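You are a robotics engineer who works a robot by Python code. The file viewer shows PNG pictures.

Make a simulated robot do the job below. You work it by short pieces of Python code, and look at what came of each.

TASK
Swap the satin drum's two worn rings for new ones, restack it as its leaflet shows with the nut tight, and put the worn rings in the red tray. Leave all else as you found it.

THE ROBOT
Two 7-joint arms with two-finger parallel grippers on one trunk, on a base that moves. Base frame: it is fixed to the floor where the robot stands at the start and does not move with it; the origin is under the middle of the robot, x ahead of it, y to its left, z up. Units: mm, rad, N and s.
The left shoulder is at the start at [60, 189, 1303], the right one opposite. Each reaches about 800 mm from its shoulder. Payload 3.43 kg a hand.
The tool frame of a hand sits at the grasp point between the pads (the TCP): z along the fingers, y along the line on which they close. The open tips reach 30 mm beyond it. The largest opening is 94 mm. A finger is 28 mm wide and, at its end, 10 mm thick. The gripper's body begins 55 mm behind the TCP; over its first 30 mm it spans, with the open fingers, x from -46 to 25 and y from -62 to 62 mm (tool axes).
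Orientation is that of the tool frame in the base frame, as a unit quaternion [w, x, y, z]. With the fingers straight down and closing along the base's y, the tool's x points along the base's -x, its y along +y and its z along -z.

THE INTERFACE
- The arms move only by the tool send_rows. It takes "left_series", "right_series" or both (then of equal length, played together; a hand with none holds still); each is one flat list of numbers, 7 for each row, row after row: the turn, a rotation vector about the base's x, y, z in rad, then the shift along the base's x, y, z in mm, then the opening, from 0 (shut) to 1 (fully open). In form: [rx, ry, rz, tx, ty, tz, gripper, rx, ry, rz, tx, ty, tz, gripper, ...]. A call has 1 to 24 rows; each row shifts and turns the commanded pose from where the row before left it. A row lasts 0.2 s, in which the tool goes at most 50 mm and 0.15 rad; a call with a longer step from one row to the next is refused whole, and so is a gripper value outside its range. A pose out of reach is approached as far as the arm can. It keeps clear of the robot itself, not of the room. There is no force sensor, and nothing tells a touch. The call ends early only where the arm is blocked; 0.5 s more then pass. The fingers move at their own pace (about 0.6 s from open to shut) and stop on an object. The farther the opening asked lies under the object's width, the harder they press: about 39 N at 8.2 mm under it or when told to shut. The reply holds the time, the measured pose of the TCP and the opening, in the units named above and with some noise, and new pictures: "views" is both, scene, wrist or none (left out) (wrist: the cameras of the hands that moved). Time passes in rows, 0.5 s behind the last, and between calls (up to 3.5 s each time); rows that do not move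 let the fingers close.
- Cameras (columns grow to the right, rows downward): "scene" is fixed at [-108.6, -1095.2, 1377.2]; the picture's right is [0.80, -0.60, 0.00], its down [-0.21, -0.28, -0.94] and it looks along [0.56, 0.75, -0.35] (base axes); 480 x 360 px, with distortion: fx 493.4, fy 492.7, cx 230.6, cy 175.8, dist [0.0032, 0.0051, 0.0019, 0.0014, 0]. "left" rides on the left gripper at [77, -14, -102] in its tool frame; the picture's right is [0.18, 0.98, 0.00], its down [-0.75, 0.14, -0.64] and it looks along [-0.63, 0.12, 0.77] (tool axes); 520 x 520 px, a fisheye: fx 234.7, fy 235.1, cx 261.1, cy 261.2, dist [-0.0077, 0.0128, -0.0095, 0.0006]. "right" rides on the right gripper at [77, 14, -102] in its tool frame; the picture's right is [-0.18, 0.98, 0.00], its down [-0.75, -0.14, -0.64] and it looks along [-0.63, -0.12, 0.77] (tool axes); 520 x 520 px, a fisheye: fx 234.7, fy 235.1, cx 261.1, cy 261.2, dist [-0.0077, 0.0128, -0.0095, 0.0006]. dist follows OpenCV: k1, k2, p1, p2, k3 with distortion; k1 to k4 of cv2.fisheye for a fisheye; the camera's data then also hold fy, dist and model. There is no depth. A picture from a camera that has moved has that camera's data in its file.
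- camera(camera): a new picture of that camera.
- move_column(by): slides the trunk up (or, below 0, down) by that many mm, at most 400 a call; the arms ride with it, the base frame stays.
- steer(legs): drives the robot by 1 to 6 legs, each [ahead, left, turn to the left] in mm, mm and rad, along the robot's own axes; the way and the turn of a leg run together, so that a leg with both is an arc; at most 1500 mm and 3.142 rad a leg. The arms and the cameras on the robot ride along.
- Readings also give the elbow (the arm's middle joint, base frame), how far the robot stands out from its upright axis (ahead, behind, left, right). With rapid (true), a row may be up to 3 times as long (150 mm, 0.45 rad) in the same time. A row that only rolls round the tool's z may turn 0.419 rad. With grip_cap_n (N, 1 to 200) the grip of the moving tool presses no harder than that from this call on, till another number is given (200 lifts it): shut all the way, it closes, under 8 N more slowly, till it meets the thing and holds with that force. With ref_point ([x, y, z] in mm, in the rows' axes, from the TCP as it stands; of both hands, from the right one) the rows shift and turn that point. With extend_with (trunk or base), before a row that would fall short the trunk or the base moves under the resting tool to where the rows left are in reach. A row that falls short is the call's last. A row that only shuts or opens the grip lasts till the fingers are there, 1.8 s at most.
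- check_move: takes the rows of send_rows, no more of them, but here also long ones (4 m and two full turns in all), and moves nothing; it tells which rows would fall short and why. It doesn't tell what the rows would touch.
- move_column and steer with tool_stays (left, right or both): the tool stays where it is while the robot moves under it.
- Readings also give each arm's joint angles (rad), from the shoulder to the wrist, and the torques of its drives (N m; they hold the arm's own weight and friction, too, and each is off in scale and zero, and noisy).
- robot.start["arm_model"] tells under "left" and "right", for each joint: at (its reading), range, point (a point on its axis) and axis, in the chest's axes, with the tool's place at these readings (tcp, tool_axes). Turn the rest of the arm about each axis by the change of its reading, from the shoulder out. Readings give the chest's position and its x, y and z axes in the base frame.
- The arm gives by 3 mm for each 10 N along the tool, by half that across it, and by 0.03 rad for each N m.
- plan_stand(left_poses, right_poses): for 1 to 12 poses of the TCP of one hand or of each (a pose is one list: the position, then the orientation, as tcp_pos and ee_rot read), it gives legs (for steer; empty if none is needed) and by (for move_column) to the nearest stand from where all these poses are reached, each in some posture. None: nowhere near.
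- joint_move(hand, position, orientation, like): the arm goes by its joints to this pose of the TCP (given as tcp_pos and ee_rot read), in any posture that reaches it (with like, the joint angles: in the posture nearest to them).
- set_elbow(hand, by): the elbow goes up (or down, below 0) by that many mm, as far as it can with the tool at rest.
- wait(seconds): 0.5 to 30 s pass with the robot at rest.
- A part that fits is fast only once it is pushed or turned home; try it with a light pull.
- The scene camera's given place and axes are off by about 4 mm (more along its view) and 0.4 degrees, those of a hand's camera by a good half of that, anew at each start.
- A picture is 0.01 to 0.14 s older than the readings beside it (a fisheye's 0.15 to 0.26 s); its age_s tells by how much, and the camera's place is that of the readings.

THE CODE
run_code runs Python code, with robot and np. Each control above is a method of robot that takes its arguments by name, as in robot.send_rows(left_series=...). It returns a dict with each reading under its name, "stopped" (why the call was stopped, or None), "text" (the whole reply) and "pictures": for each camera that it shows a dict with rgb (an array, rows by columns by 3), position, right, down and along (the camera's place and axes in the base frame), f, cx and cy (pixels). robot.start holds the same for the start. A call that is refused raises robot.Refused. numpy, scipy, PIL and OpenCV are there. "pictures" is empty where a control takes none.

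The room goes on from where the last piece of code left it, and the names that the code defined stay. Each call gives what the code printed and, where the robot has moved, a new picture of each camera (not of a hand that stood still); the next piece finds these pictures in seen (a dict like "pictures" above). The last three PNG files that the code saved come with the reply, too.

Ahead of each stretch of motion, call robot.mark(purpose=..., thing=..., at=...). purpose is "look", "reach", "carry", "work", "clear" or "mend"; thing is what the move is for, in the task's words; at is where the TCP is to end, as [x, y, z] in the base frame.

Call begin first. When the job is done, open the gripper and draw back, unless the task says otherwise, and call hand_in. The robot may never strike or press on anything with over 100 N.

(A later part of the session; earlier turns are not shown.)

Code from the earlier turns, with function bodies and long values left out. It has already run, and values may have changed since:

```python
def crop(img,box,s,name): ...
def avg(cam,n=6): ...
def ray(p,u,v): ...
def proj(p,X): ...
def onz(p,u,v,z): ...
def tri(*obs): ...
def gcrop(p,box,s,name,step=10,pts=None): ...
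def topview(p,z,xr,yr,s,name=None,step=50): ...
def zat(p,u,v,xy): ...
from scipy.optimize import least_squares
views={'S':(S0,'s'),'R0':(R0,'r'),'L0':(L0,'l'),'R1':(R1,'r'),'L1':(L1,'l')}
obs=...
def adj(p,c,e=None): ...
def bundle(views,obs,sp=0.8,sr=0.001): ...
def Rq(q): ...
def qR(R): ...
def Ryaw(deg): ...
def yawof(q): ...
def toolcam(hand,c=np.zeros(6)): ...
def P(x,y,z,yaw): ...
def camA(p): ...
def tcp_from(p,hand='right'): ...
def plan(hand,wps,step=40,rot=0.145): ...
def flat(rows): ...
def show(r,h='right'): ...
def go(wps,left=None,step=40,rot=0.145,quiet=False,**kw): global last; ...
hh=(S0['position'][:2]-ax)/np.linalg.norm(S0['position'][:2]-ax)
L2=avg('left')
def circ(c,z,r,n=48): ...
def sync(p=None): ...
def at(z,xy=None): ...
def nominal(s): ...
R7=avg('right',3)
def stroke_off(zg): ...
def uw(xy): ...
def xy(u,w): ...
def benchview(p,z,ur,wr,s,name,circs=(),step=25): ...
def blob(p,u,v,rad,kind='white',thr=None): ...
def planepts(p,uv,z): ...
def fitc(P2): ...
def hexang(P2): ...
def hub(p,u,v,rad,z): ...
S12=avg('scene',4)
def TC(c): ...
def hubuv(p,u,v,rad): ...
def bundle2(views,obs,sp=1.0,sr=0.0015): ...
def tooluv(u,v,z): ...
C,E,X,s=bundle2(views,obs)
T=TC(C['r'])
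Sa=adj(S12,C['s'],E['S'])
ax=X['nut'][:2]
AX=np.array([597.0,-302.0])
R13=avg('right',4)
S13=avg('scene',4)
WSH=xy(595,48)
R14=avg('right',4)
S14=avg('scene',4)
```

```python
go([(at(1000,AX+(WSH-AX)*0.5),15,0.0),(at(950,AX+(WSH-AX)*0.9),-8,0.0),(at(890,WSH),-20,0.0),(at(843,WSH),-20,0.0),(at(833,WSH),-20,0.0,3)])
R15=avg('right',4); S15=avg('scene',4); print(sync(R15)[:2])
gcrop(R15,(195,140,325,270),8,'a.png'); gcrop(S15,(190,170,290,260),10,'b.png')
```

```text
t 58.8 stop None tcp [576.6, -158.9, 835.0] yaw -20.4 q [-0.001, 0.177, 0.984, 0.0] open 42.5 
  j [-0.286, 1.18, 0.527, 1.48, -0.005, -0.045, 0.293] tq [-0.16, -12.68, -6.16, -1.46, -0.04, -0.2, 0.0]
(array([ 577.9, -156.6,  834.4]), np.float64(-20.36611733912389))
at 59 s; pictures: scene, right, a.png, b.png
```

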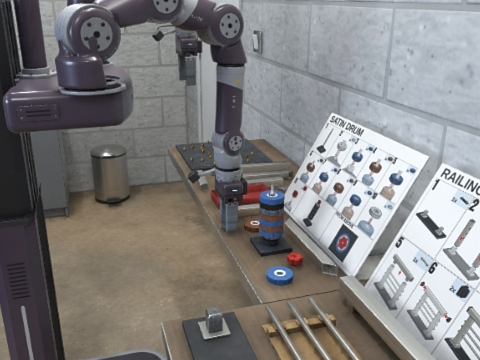

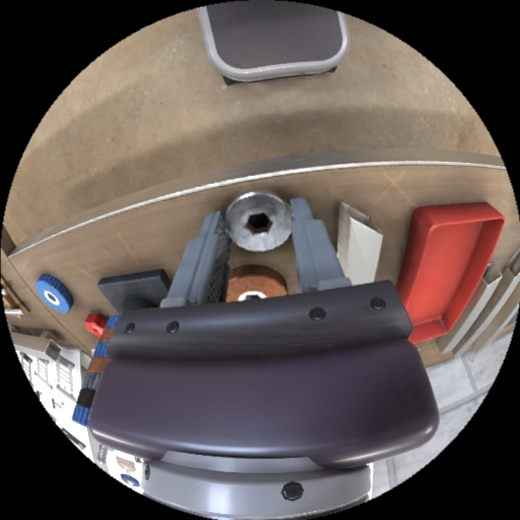

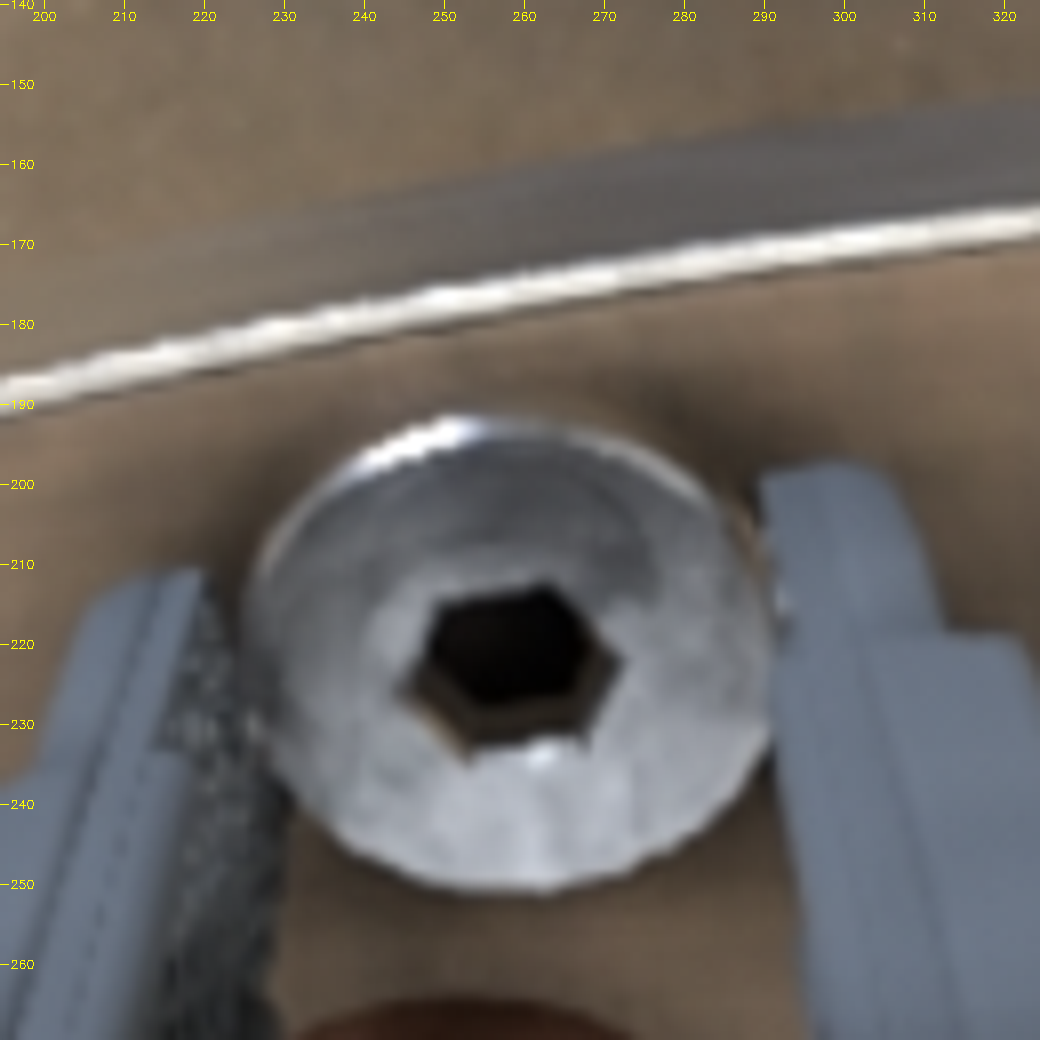

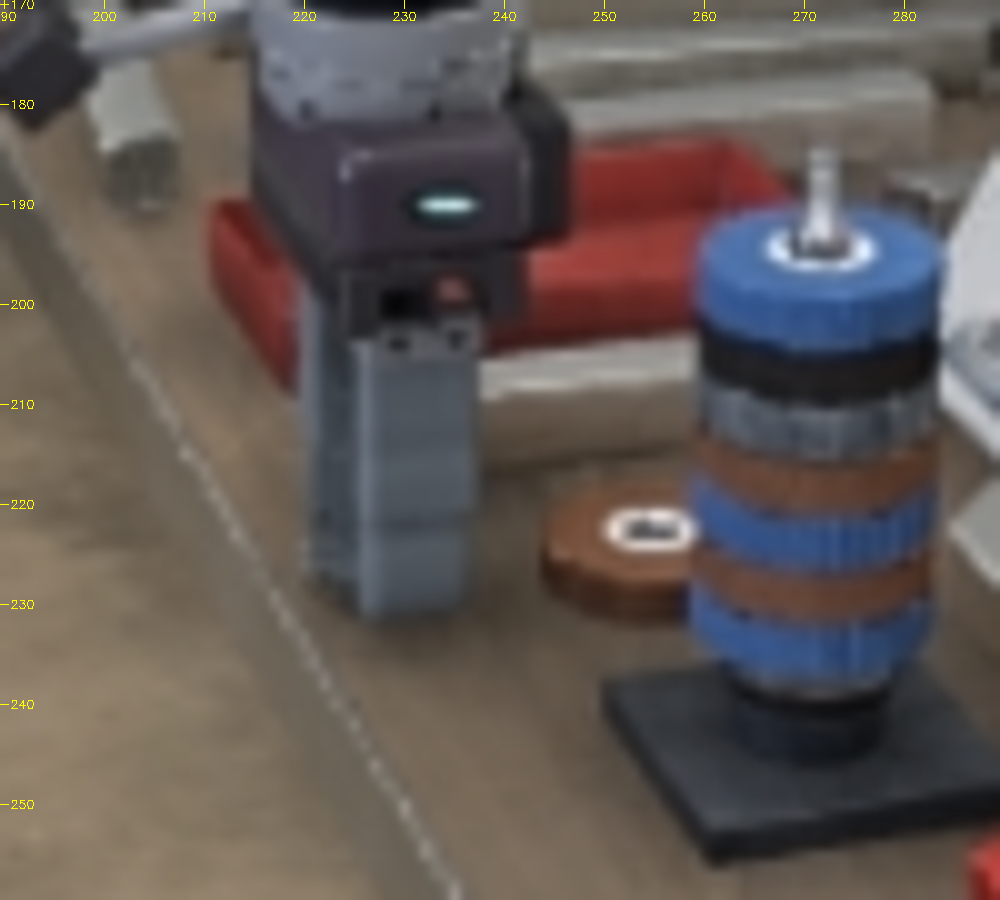

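```python
robot.mark(purpose="clear",thing="top washer of the satin drum",at=at(890,WSH))
go([(at(834,WSH),-20,0.6,1),(at(834,WSH),-20,0.6,1),(at(852,WSH),-20,0.6),(at(890,WSH),-20,0.7)],quiet=True)
robot.mark(purpose="reach",thing="good top blue ring",at=at(958))
go([(at(960,AX+(WSH-AX)*0.85),-3,0.8),(at(1005,AX+(WSH-AX)*0.45),18,0.8),(at(1003),40,0.8),(at(970),40,0.8),(at(958),40,0.78,2)])
robot.wait(seconds=0.5)
R16=avg('right',4); S16=avg('scene',4); print(sync(R16)[:2])
gcrop(R16,(195,150,325,280),8,'a.png',pts=proj(T,np.vstack([circ([0,0],19,12),circ([0,0],19,28.7)]))); gcrop(S16,(245,165,300,225),14,'b.png',step=5)
```

```text
t 63.1 stop None tcp [596.9, -302.9, 957.9] yaw 39.8 q [-0.002, -0.34, 0.94, -0.001] open 73.8 
  j [0.093, 0.969, 0.25, 1.724, -0.014, 0.201, -1.124] tq [-0.9, -15.76, -7.99, -2.01, -0.11, -0.01, 0.03]
(array([ 598.3, -300.3,  958.1]), np.float64(39.664107230143316))
at 64 s; pictures: scene, right, a.png, b.png
```

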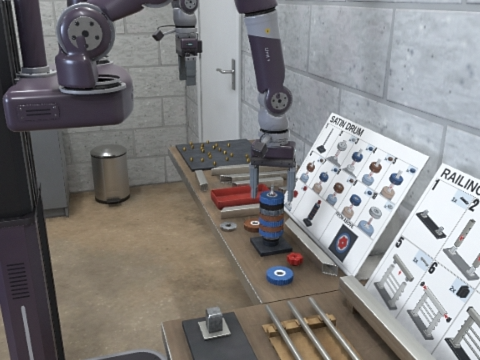

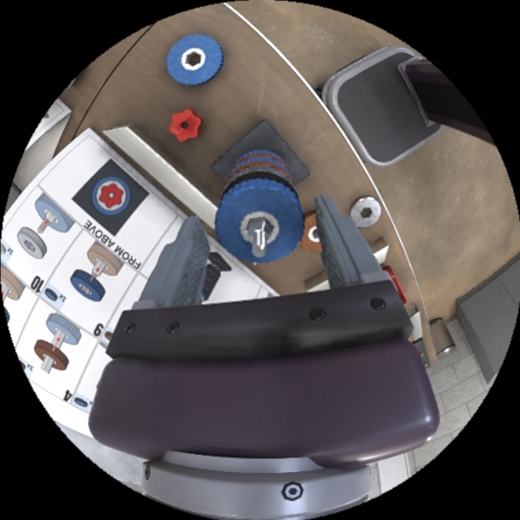

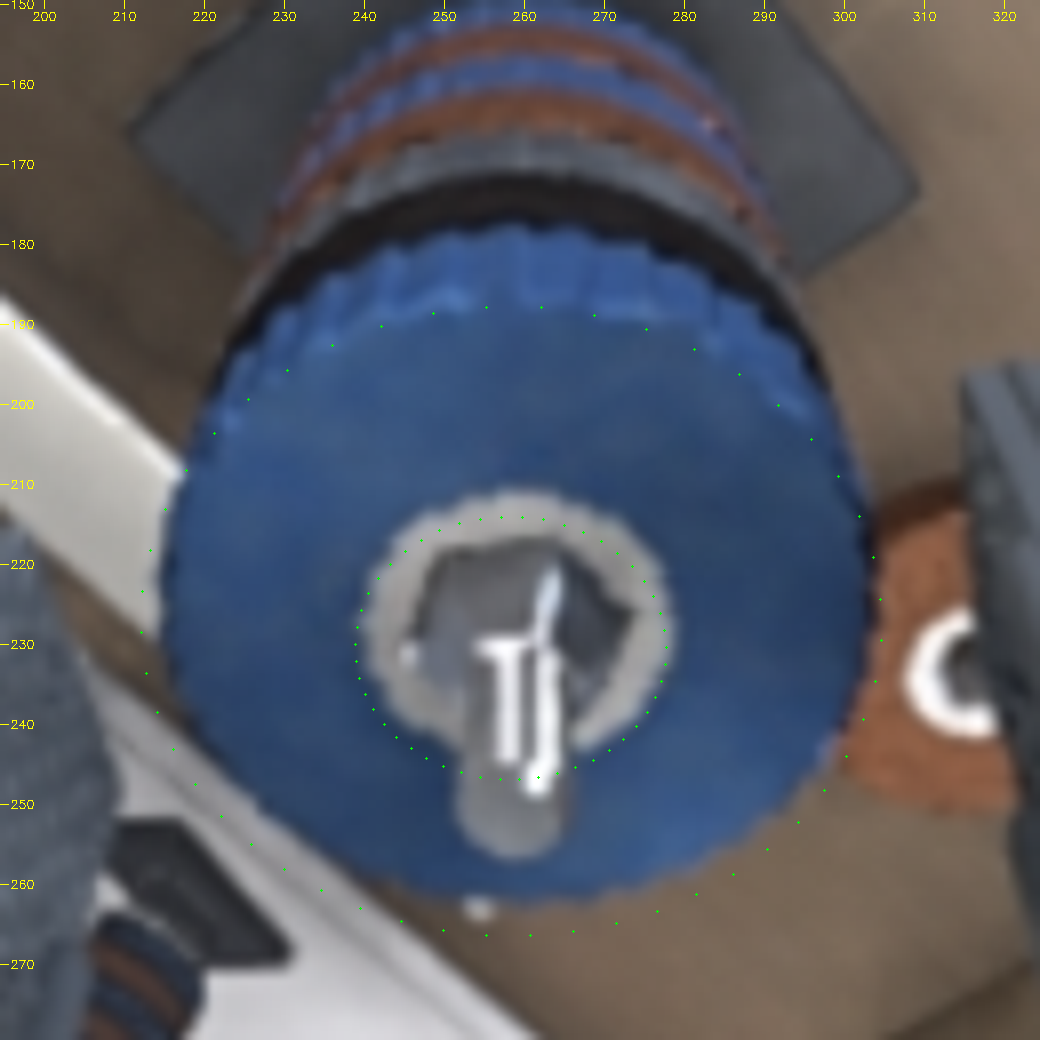

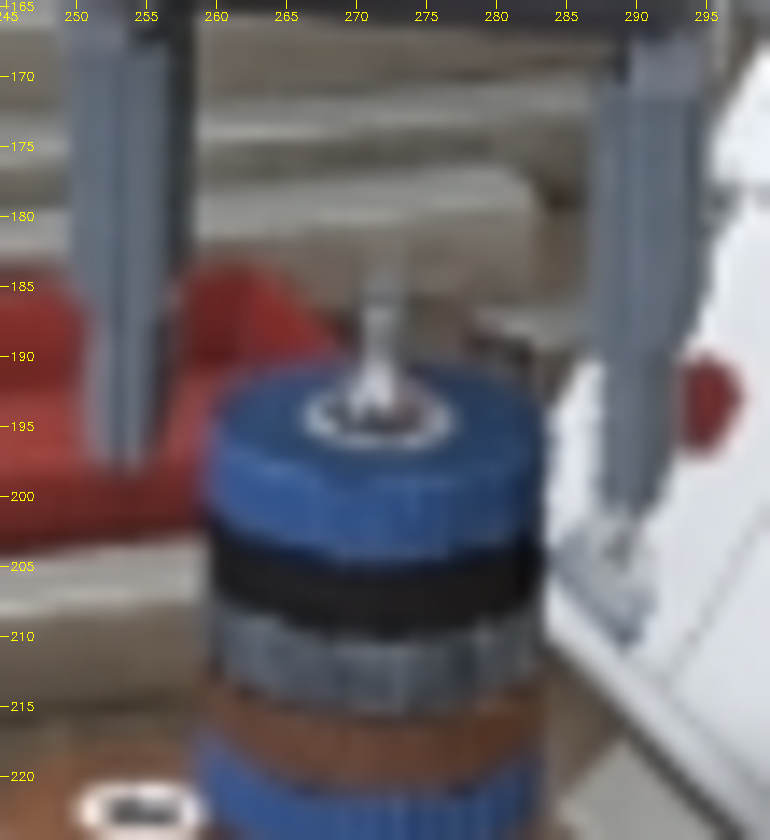

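```python
from scipy.ndimage import map_coordinates
def edgefit(img,cam,c,z,r,arcs=((0,360),),w=3.0,chan=None,sign=-1,it=3,fixr=False):
    """fit a circle in the plane z of cam's frame to the strongest radial edge"""
    g=img.astype(float); g=g.min(2) if chan is None else g@np.array(chan,float)
    c=np.array(c,float); a=np.radians(np.concatenate([np.arange(a0,a1,3.) for a0,a1 in arcs]))
    for k in range(it):
        d=np.arange(-w,w+.01,.1); rr=r+d
        Pp=np.stack([c[0]+np.outer(np.cos(a),rr),c[1]+np.outer(np.sin(a),rr),np.full((len(a),len(d)),z)],-1)
        uv=proj(cam,Pp.reshape(-1,3)); pr=map_coordinates(g,[uv[:,1],uv[:,0]],order=3).reshape(len(a),len(d))
        gr=np.gradient(pr,axis=1); gr=np.abs(gr) if sign==0 else gr*sign
        gr=np.clip(gr-0.4*gr.max(1,keepdims=True),0,None)**2; e=(gr*rr).sum(1)/(gr.sum(1)+1e-9)
        Q=c+np.c_[e*np.cos(a),e*np.sin(a)]
        s=least_squares(lambda x:np.hypot(*(Q-x[:2]).T)-(r if fixr else x[2]),[*c,r],loss='soft_l1',f_scale=0.15); c=s.x[:2]; r=r if fixr else s.x[2]; w=max(1.5,w*0.7)
    return np.round(c,2),round(float(r),2),round(float(np.median(np.abs(s.fun))),2)
np.set_printoptions(precision=2)
for z in (18,19,20): print(z,edgefit(R16['rgb'],T,(1.5,0.4),z,12,((-135,135),)),edgefit(R16['rgb'],T,(1.5,0.4),z,28,((120,260),),chan=(-1,0,1)))
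def t2b(v,yaw): return Ryaw(yaw).apply([v[0],v[1],0])[:2]
d=t2b(edgefit(R16['rgb'],T,(1.5,0.4),19,12,((-135,135),))[0],40); print(d)
AX2=AX+d
go([(at(958,AX2),40,0.7,1),(at(958,AX2),40,0.0,1)])
robot.wait(seconds=0.5)
R17=avg('right',4); print(sync(R17)[:2], edgefit(R17['rgb'],T,(0,0),19,12,((-135,135),)))
BLU=xy(690,-251)
robot.mark(purpose="carry",thing="good top blue ring",at=at(834,BLU))
go([(at(972,AX2),40,0.0,2),(at(1003,AX2),40,0.0,2)])
robot.wait(seconds=0.5)
R18=avg('right',4); S18=avg('scene',4); print(sync(R18)[:2], edgefit(R18['rgb'],T,(0,0),19,12))
gcrop(R18,(195,140,325,280),8,'a.png',pts=proj(T,np.vstack([circ([0,0],19,12),circ([0,0],19,28),circ([0,0],78,28)]))); gcrop(S18,(245,165,300,225),14,'b.png',step=5)
```

```text
18 (array([2.58, 1.05]), 11.74, 0.16) (array([2.95, 1.3 ]), 27.23, 0.13)
19 (array([1.97, 0.93]), 11.84, 0.16) (array([2.35, 1.18]), 27.46, 0.13)
20 (array([1.37, 0.81]), 11.93, 0.16) (array([1.75, 1.06]), 27.68, 0.13)
[-2.11 -0.55]
t 64.5 stop None tcp [595.8, -302.0, 958.2] yaw 39.8 q [0.0, -0.34, 0.94, -0.001] open 56.7 
  j [0.094, 0.963, 0.253, 1.73, -0.012, 0.19, -1.129] tq [-0.1, -14.13, -6.54, -0.73, -0.14, 0.44, 0.01]
(array([ 596.45, -299.52,  958.32]), np.float64(39.65713923171299)) (array([0.82, 0.12]), 11.9, 0.17)
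t 66.3 stop None tcp [597.1, -301.2, 1002.9] yaw 39.8 q [-0.002, -0.34, 0.94, -0.001] open 56.7 
  j [0.093, 0.829, 0.23, 1.81, -0.009, 0.274, -1.131] tq [-1.3, -14.49, -8.23, -2.66, -0.11, 0.03, 0.02]
(array([ 595.79, -299.63, 1000.98]), np.float64(39.66100342823489)) (array([0.68, 0.12]), 11.97, 0.18)
at 67 s; pictures: scene, right, a.png, b.png
```

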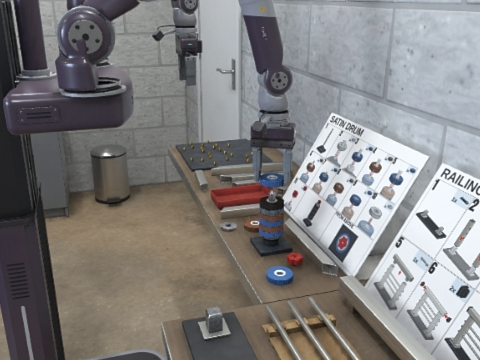

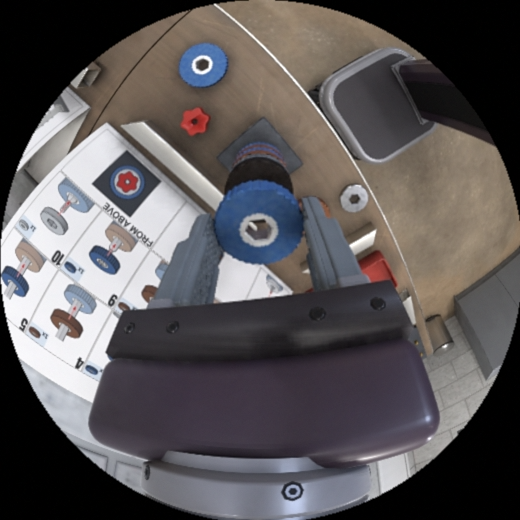

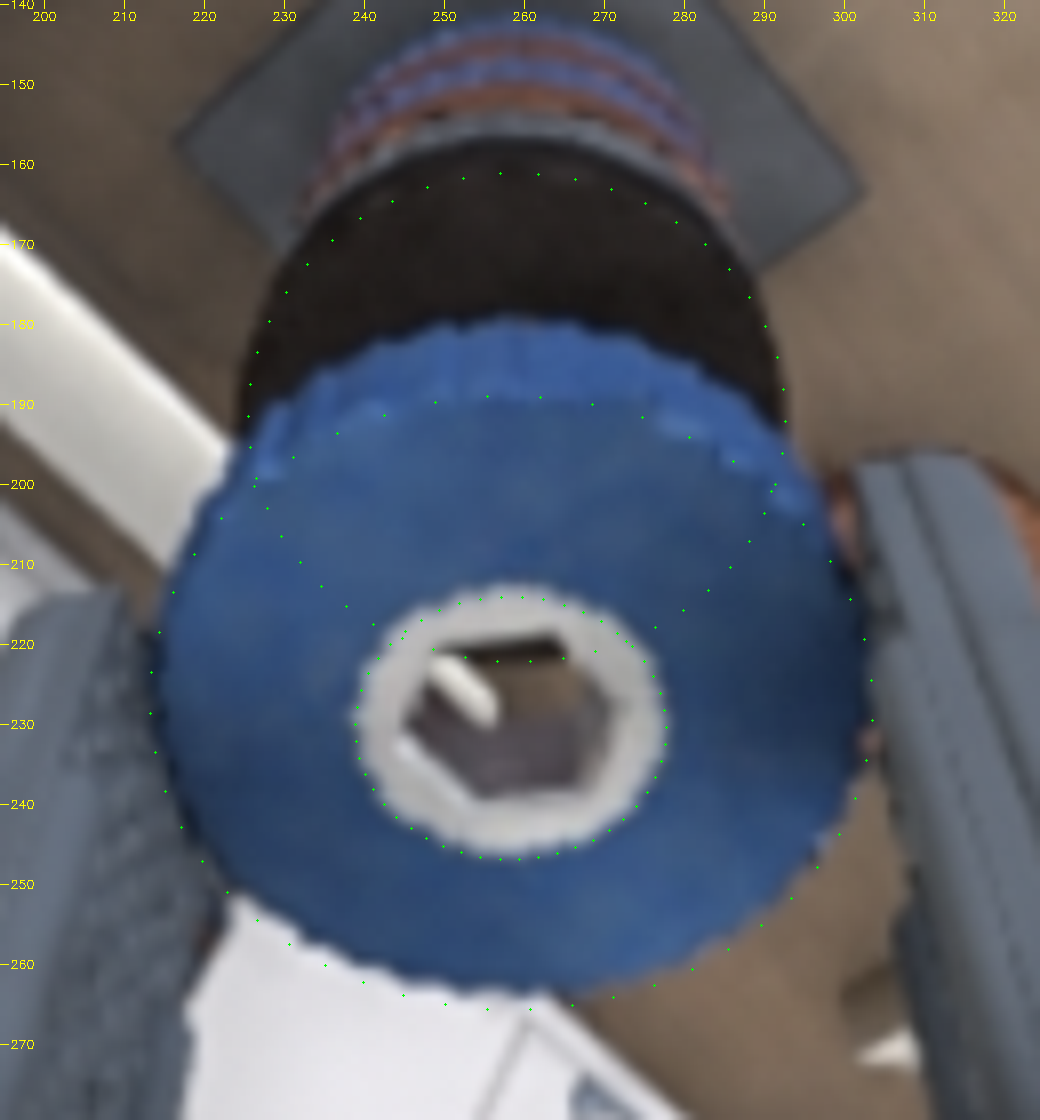

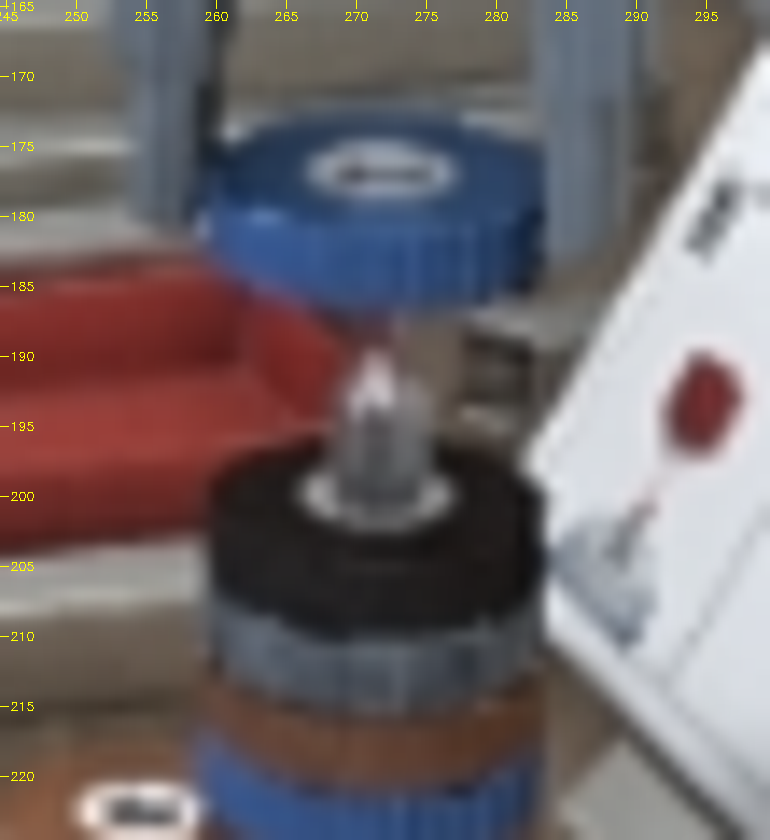

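```python
go([(at(1003,AX2+(BLU-AX2)*0.35),22,0.0),(at(950,AX2+(BLU-AX2)*0.85),-5,0.0),(at(885,BLU),-20,0.0),(at(844,BLU),-20,0.0),(at(833.5,BLU),-20,0.0,3)])
R19=avg('right',4); S19=avg('scene',4); print(sync(R19)[:2], edgefit(R19['rgb'],T,(0,0),19,12))
gcrop(S19,(250,200,360,300),9,'b.png')
```

```text
t 69.9 stop None tcp [560.2, -473.8, 835.0] yaw -20.5 q [-0.001, 0.178, 0.984, 0.0] open 56.7 
  j [0.48, 1.487, 0.134, 1.108, 0.0, 0.414, -0.476] tq [-0.82, -15.92, -8.67, -3.59, -0.16, -0.39, 0.03]
(array([ 559.66, -472.46,  835.34]), np.float64(-20.46753413443595)) (array([0.73, 0.13]), 11.96, 0.19)
at 70 s; pictures: scene, right, b.png
```

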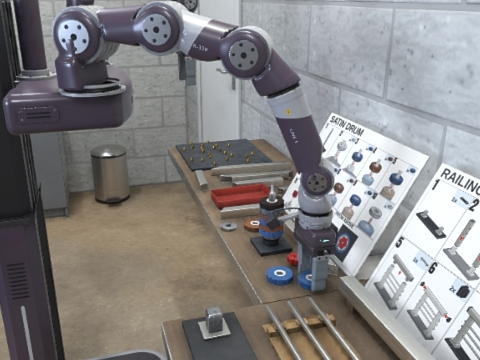

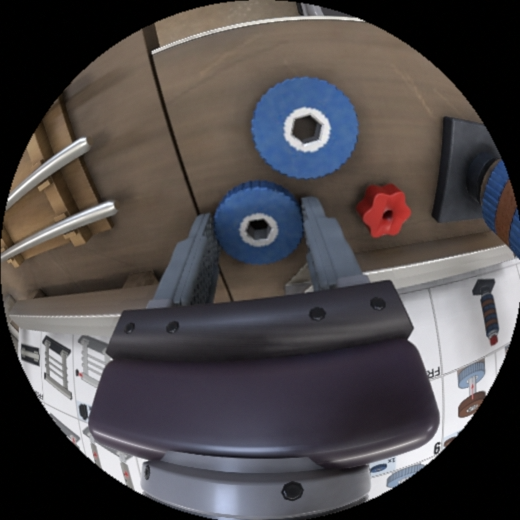

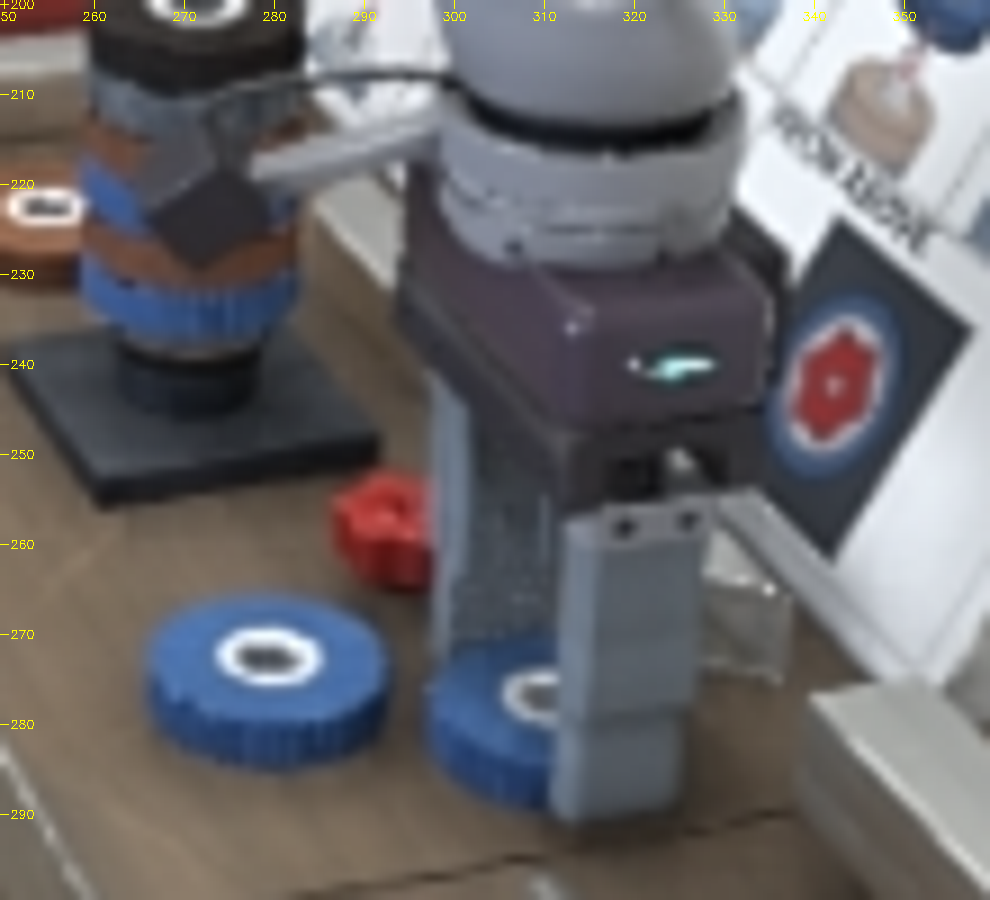

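```python
robot.mark(purpose="clear",thing="good top blue ring",at=at(890,BLU))
go([(at(834.7,BLU),-20,0.73,1),(at(834.7,BLU),-20,0.73,1),(at(855,BLU),-20,0.73),(at(890,BLU),-20,0.78)],quiet=True)
AX=AX2.copy()
robot.mark(purpose="reach",thing="worn black ring",at=at(944))
go([(at(960,AX+(BLU-AX)*0.8),-3,0.8),(at(1003,AX+(BLU-AX)*0.4),18,0.8),(at(1000),40,0.8),(at(958),40,0.8),(at(944),40,0.78,2)])
robot.wait(seconds=0.5)
R20=avg('right',4); S20=avg('scene',4); print(sync(R20)[:2], edgefit(R20['rgb'],T,(0,0),19,12,((-115,115),)))
gcrop(R20,(195,150,325,280),8,'a.png',pts=proj(T,np.vstack([circ([0,0],19,12),circ([0,0],19,28)])))
benchview(adj(R15,C['r']),826,(570,800),(130,300),4,'b.png',step=10)
benchview(adj(L2,C['l']),826,(570,800),(130,300),4,'c.png',step=10)
```

```text
t 74.4 stop None tcp [593.1, -302.2, 944.7] yaw 39.5 q [-0.001, -0.338, 0.941, -0.001] open 72.8 
  j [0.098, 0.939, 0.34, 1.672, -0.014, 0.185, -1.129] tq [-0.76, -15.62, -7.82, -1.81, -0.05, 0.02, -0.04]
(array([ 592.68, -300.21,  945.5 ]), np.float64(39.48364547708485)) (array([-1.45, -1.77]), 11.87, 0.16)
at 75 s; pictures: scene, right, a.png, b.png, c.png
```

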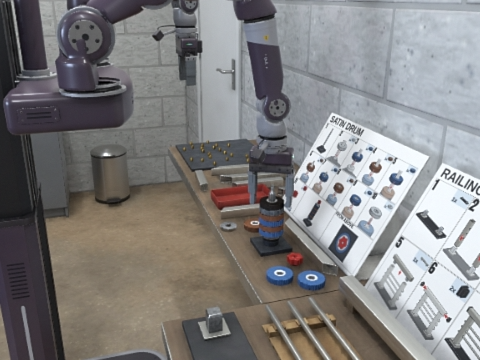

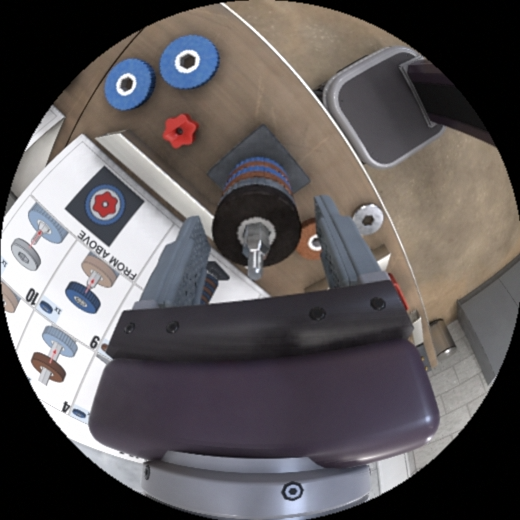

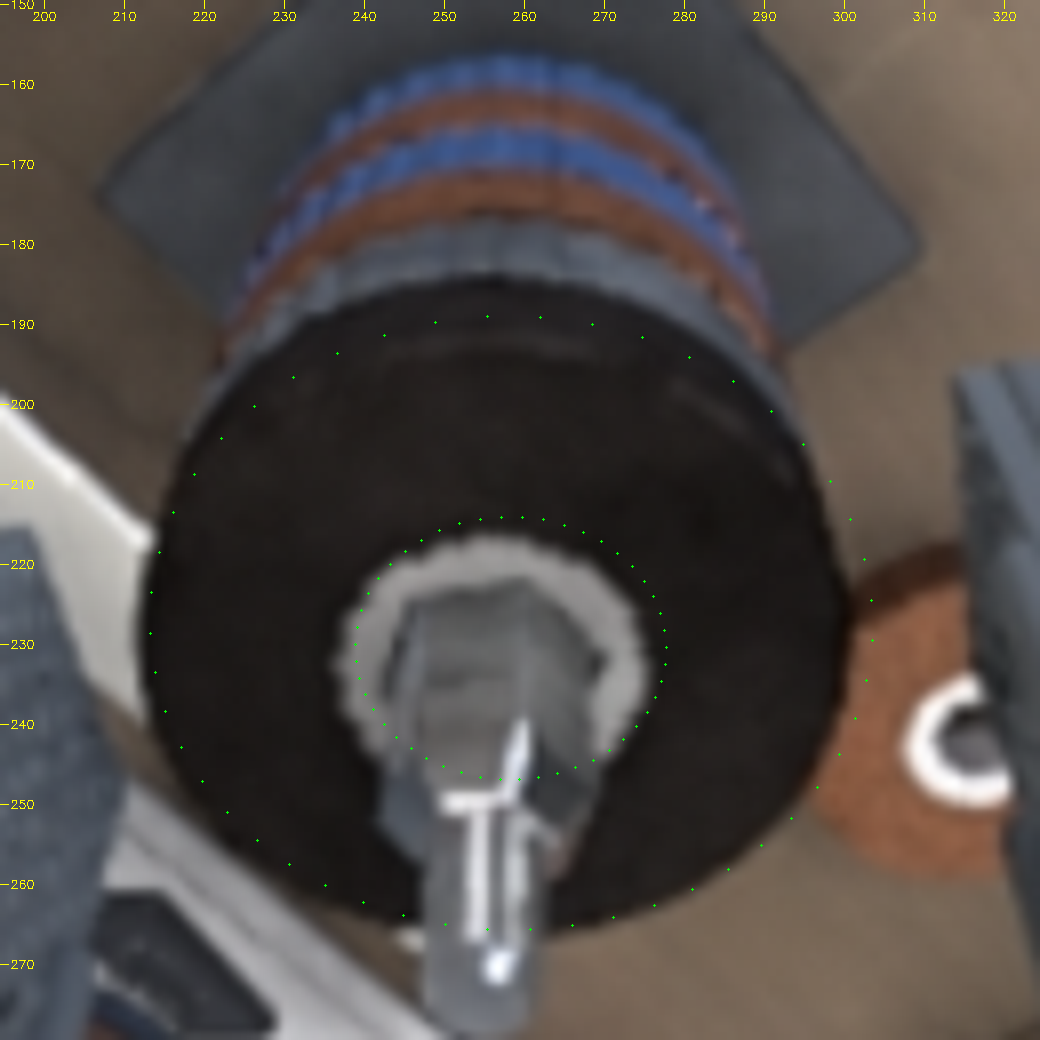

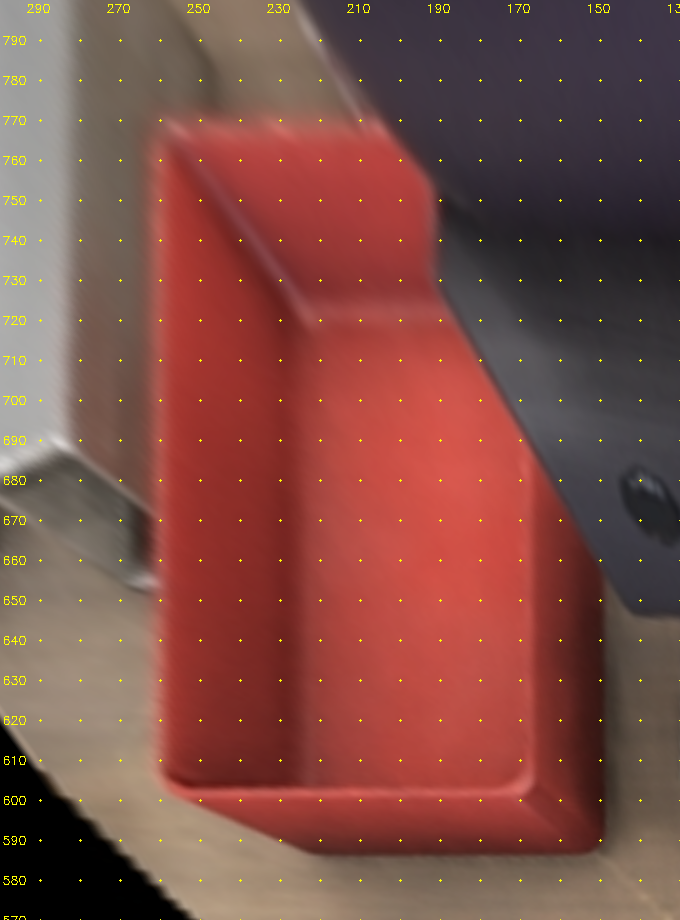

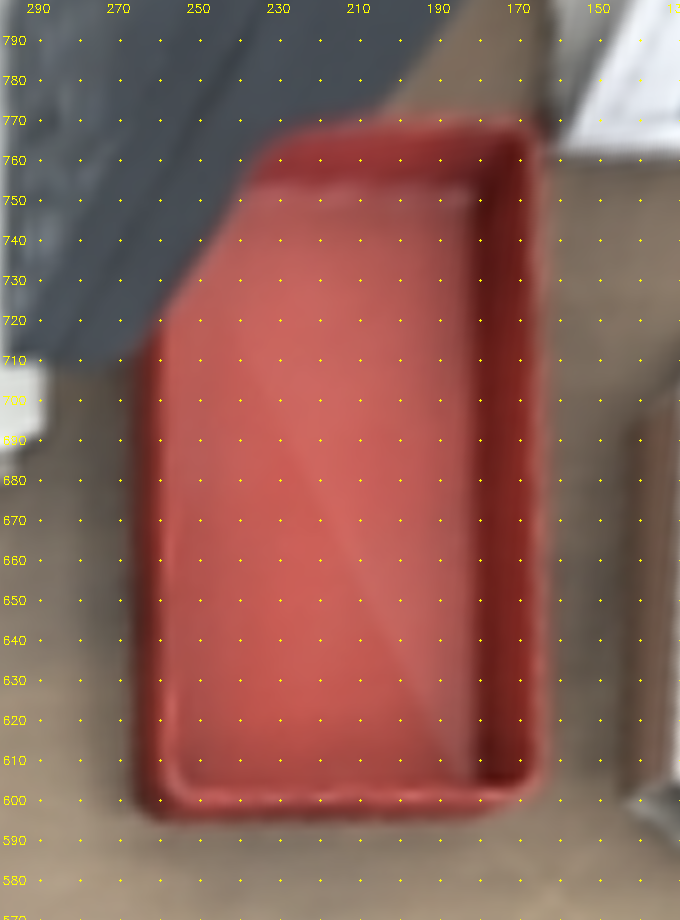

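```python
AX3=AX+t2b((-1.6,-1.8),40)
go([(at(944.5,AX3),40,0.7,1),(at(944.5,AX3),40,0.0,1)])
TR1=xy(717,204); print(TR1)
robot.mark(purpose="carry",thing="worn black ring",at=at(838,TR1))
go([(at(958,AX3),40,0.0,2),(at(1003,AX3),40,0.0,3)])
robot.wait(seconds=0.5)
R21=avg('right',4); S21=avg('scene',4); print(sync(R21)[:2], edgefit(R21['rgb'],T,(0,0),19.5,12))
gcrop(R21,(195,140,325,280),8,'a.png',pts=proj(T,np.vstack([circ([0,0],19,12),circ([0,0],19,28),circ([0,0],92,28)]))); gcrop(S21,(245,165,300,225),14,'b.png',step=5)
W=[(at(1003,AX3+(TR1-AX3)*0.25),48,0.0),(at(940,AX3+(TR1-AX3)*0.85),66,0.0),(at(880,TR1),70,0.0),(at(868,TR1),70,0.0)]
print(robot.check_move(right_series=flat(plan('right',W+[(at(836,TR1),70,0.0)])[0]))['text'])
```

```text
t 75.9 stop None tcp [595.8, -302.2, 945.7] yaw 39.6 q [-0.003, -0.339, 0.941, 0.002] open 56.4 
  j [0.098, 0.949, 0.332, 1.656, -0.007, 0.211, -1.138] tq [-1.17, -15.01, -8.66, -3.12, -0.08, -0.43, 0.05]
[743.34 -56.13]
t 77.3 stop None tcp [595.0, -302.4, 1003.5] yaw 39.6 q [-0.003, -0.339, 0.941, 0.001] open 56.4 
  j [0.096, 0.782, 0.311, 1.761, -0.009, 0.291, -1.134] tq [-0.82, -14.2, -8.56, -2.8, -0.04, 0.12, 0.01]
(array([ 594.5 , -301.49, 1003.04]), np.float64(39.57182296579339)) (array([-1.16,  0.24]), 11.97, 0.15)
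every row is in reach
at 78 s; pictures: scene, right, a.png, b.png
```

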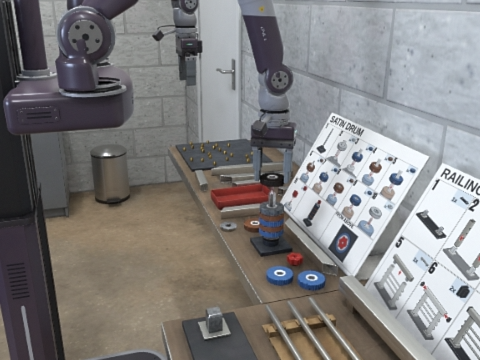

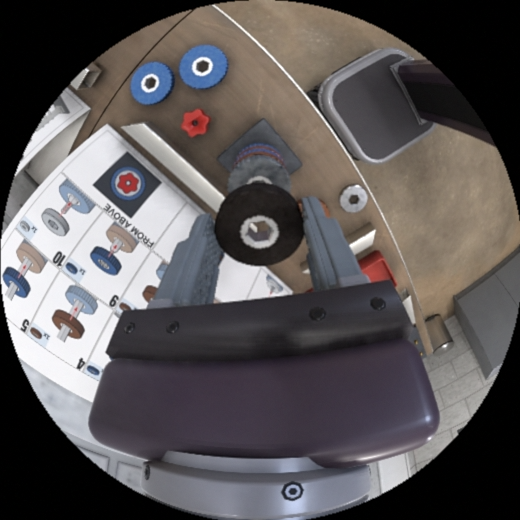

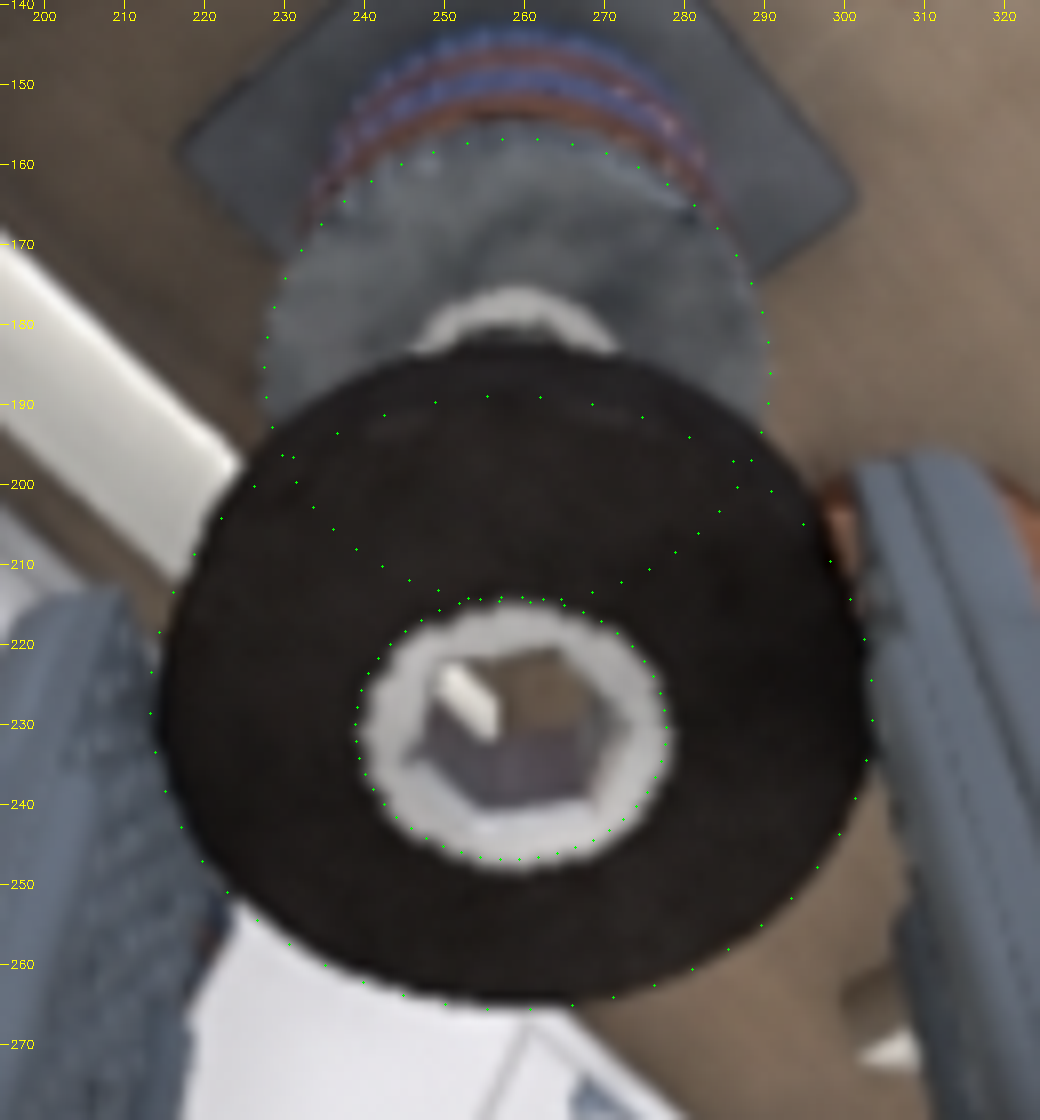

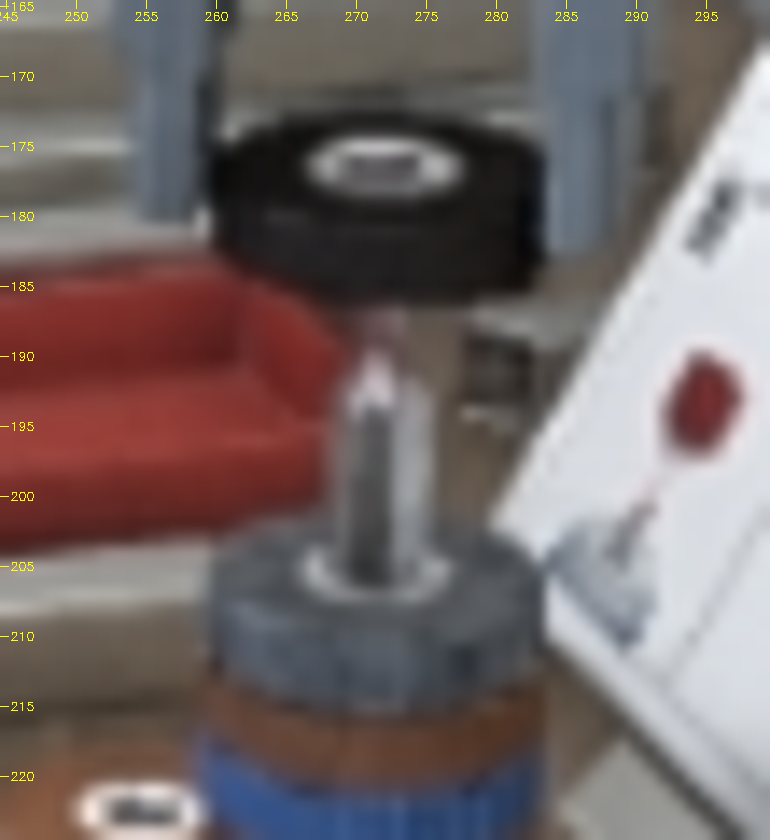

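```python
go(W[:3]+[(at(868,TR1),70,0.0,2)])
robot.wait(seconds=0.5)
R22=avg('right',4); t,y,_=sync(R22); print(t,y,uw(t))
benchview(adj(R22,C['r']),826,(570,800),(130,300),4,'b.png',step=10,circs=[(*uw(t),28)])
```

```text
t 80.9 stop None tcp [741.5, -56.0, 868.2] yaw 69.6 q [-0.002, -0.571, 0.821, 0.0] open 56.4 
  j [-0.518, 1.475, 0.119, 0.969, -0.002, 0.583, -1.049] tq [-0.77, -17.97, -9.73, -4.07, -0.04, 0.13, -0.02]
[741.91 -56.68 868.33] 69.54641688253915 [715.85 202.99]
at 81 s; pictures: scene, right, b.png
```

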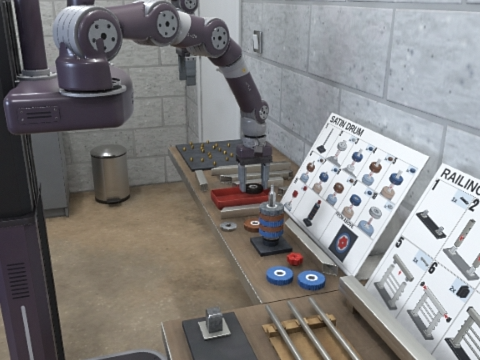

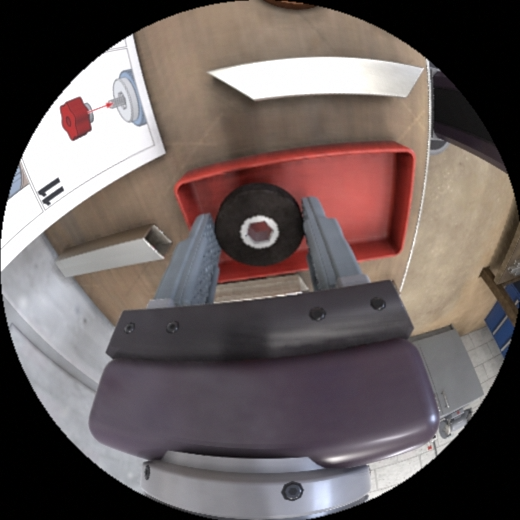

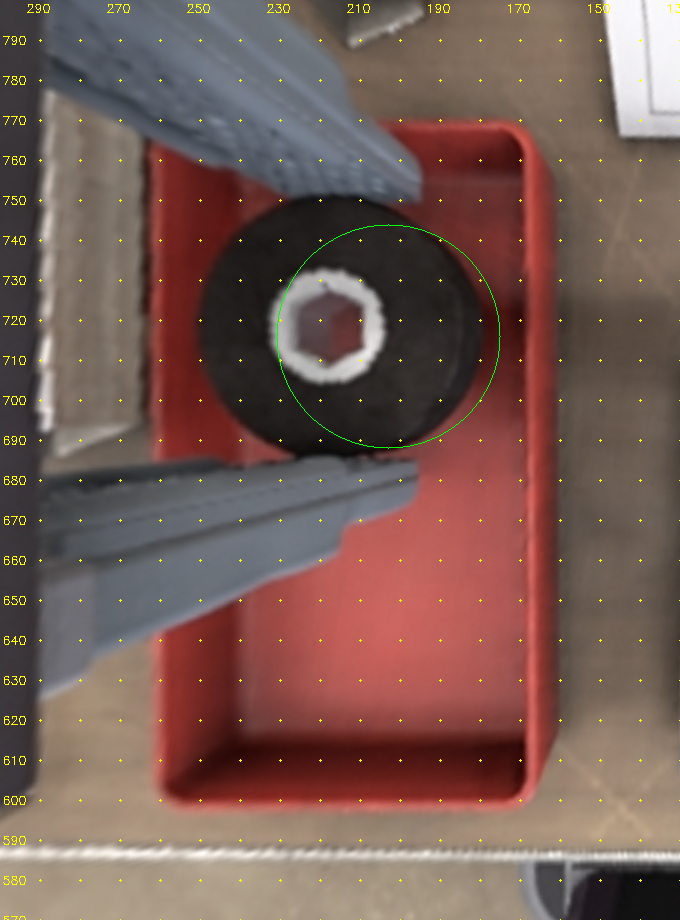

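```python
TR1=xy(719,205)
go([(at(846,TR1),70,0.0,1),(at(836,TR1),70,0.0,3)])
print(sync()[:2])
```

```text
t 82.5 stop None tcp [745.0, -56.7, 842.0] yaw 69.6 q [-0.002, -0.571, 0.821, 0.001] open 56.4 
  j [-0.517, 1.609, 0.077, 0.834, 0.0, 0.625, -1.052] tq [-1.27, -13.61, -7.28, -3.14, 0.17, -0.45, -0.01]
(array([745.01, -55.19, 840.84]), np.float64(69.63047487856355))
at 82 s; pictures: scene, right
```

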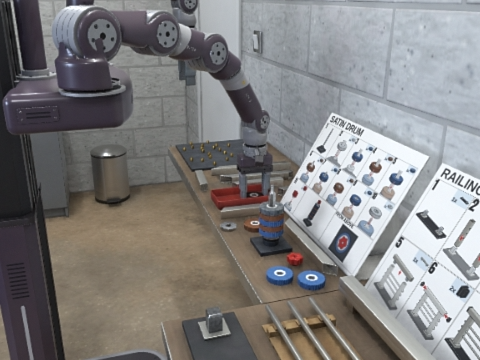

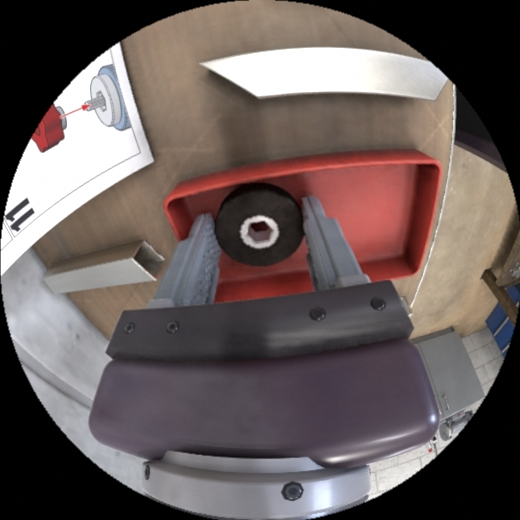

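```python
robot.mark(purpose="clear",thing="worn black ring",at=at(885,TR1))
go([(at(840.5,TR1),70,0.6,1),(at(840.5,TR1),70,0.67,1),(at(840.5,TR1),70,0.67,1),(at(860,TR1),70,0.67),(at(885,TR1),70,0.7)],quiet=True)
AX=np.array([596.2,-302.3])
robot.mark(purpose="reach",thing="worn grey ring",at=at(931))
go([(at(950,AX+(TR1-AX)*0.75),64,0.8),(at(1003,AX+(TR1-AX)*0.25),48,0.8),(at(998),40,0.8),(at(945),40,0.8),(at(931),40,0.78,2)])
robot.wait(seconds=0.5)
R23=avg('right',4); S23=avg('scene',4); print(sync(R23)[:2], edgefit(R23['rgb'],T,(0,0),19.8,12,((-105,105),)))
gcrop(R23,(195,150,325,300),7,'a.png',pts=proj(T,np.vstack([circ([0,0],19.8,12),circ([0,0],19.8,28)])));gcrop(S23,(205,165,305,245),10,'b.png')
```

```text
t 88.6 stop None tcp [595.6, -305.3, 932.1] yaw 39.5 q [-0.003, -0.338, 0.941, 0.0] open 73.4 
  j [0.101, 1.014, 0.305, 1.642, -0.016, 0.185, -1.129] tq [-0.98, -15.79, -7.64, -2.16, -0.12, 0.0, 0.05]
(array([ 595.84, -302.03,  930.98]), np.float64(39.58637925576943)) (array([-1.19,  1.2 ]), 11.81, 0.17)
at 89 s; pictures: scene, right, a.png, b.png
```

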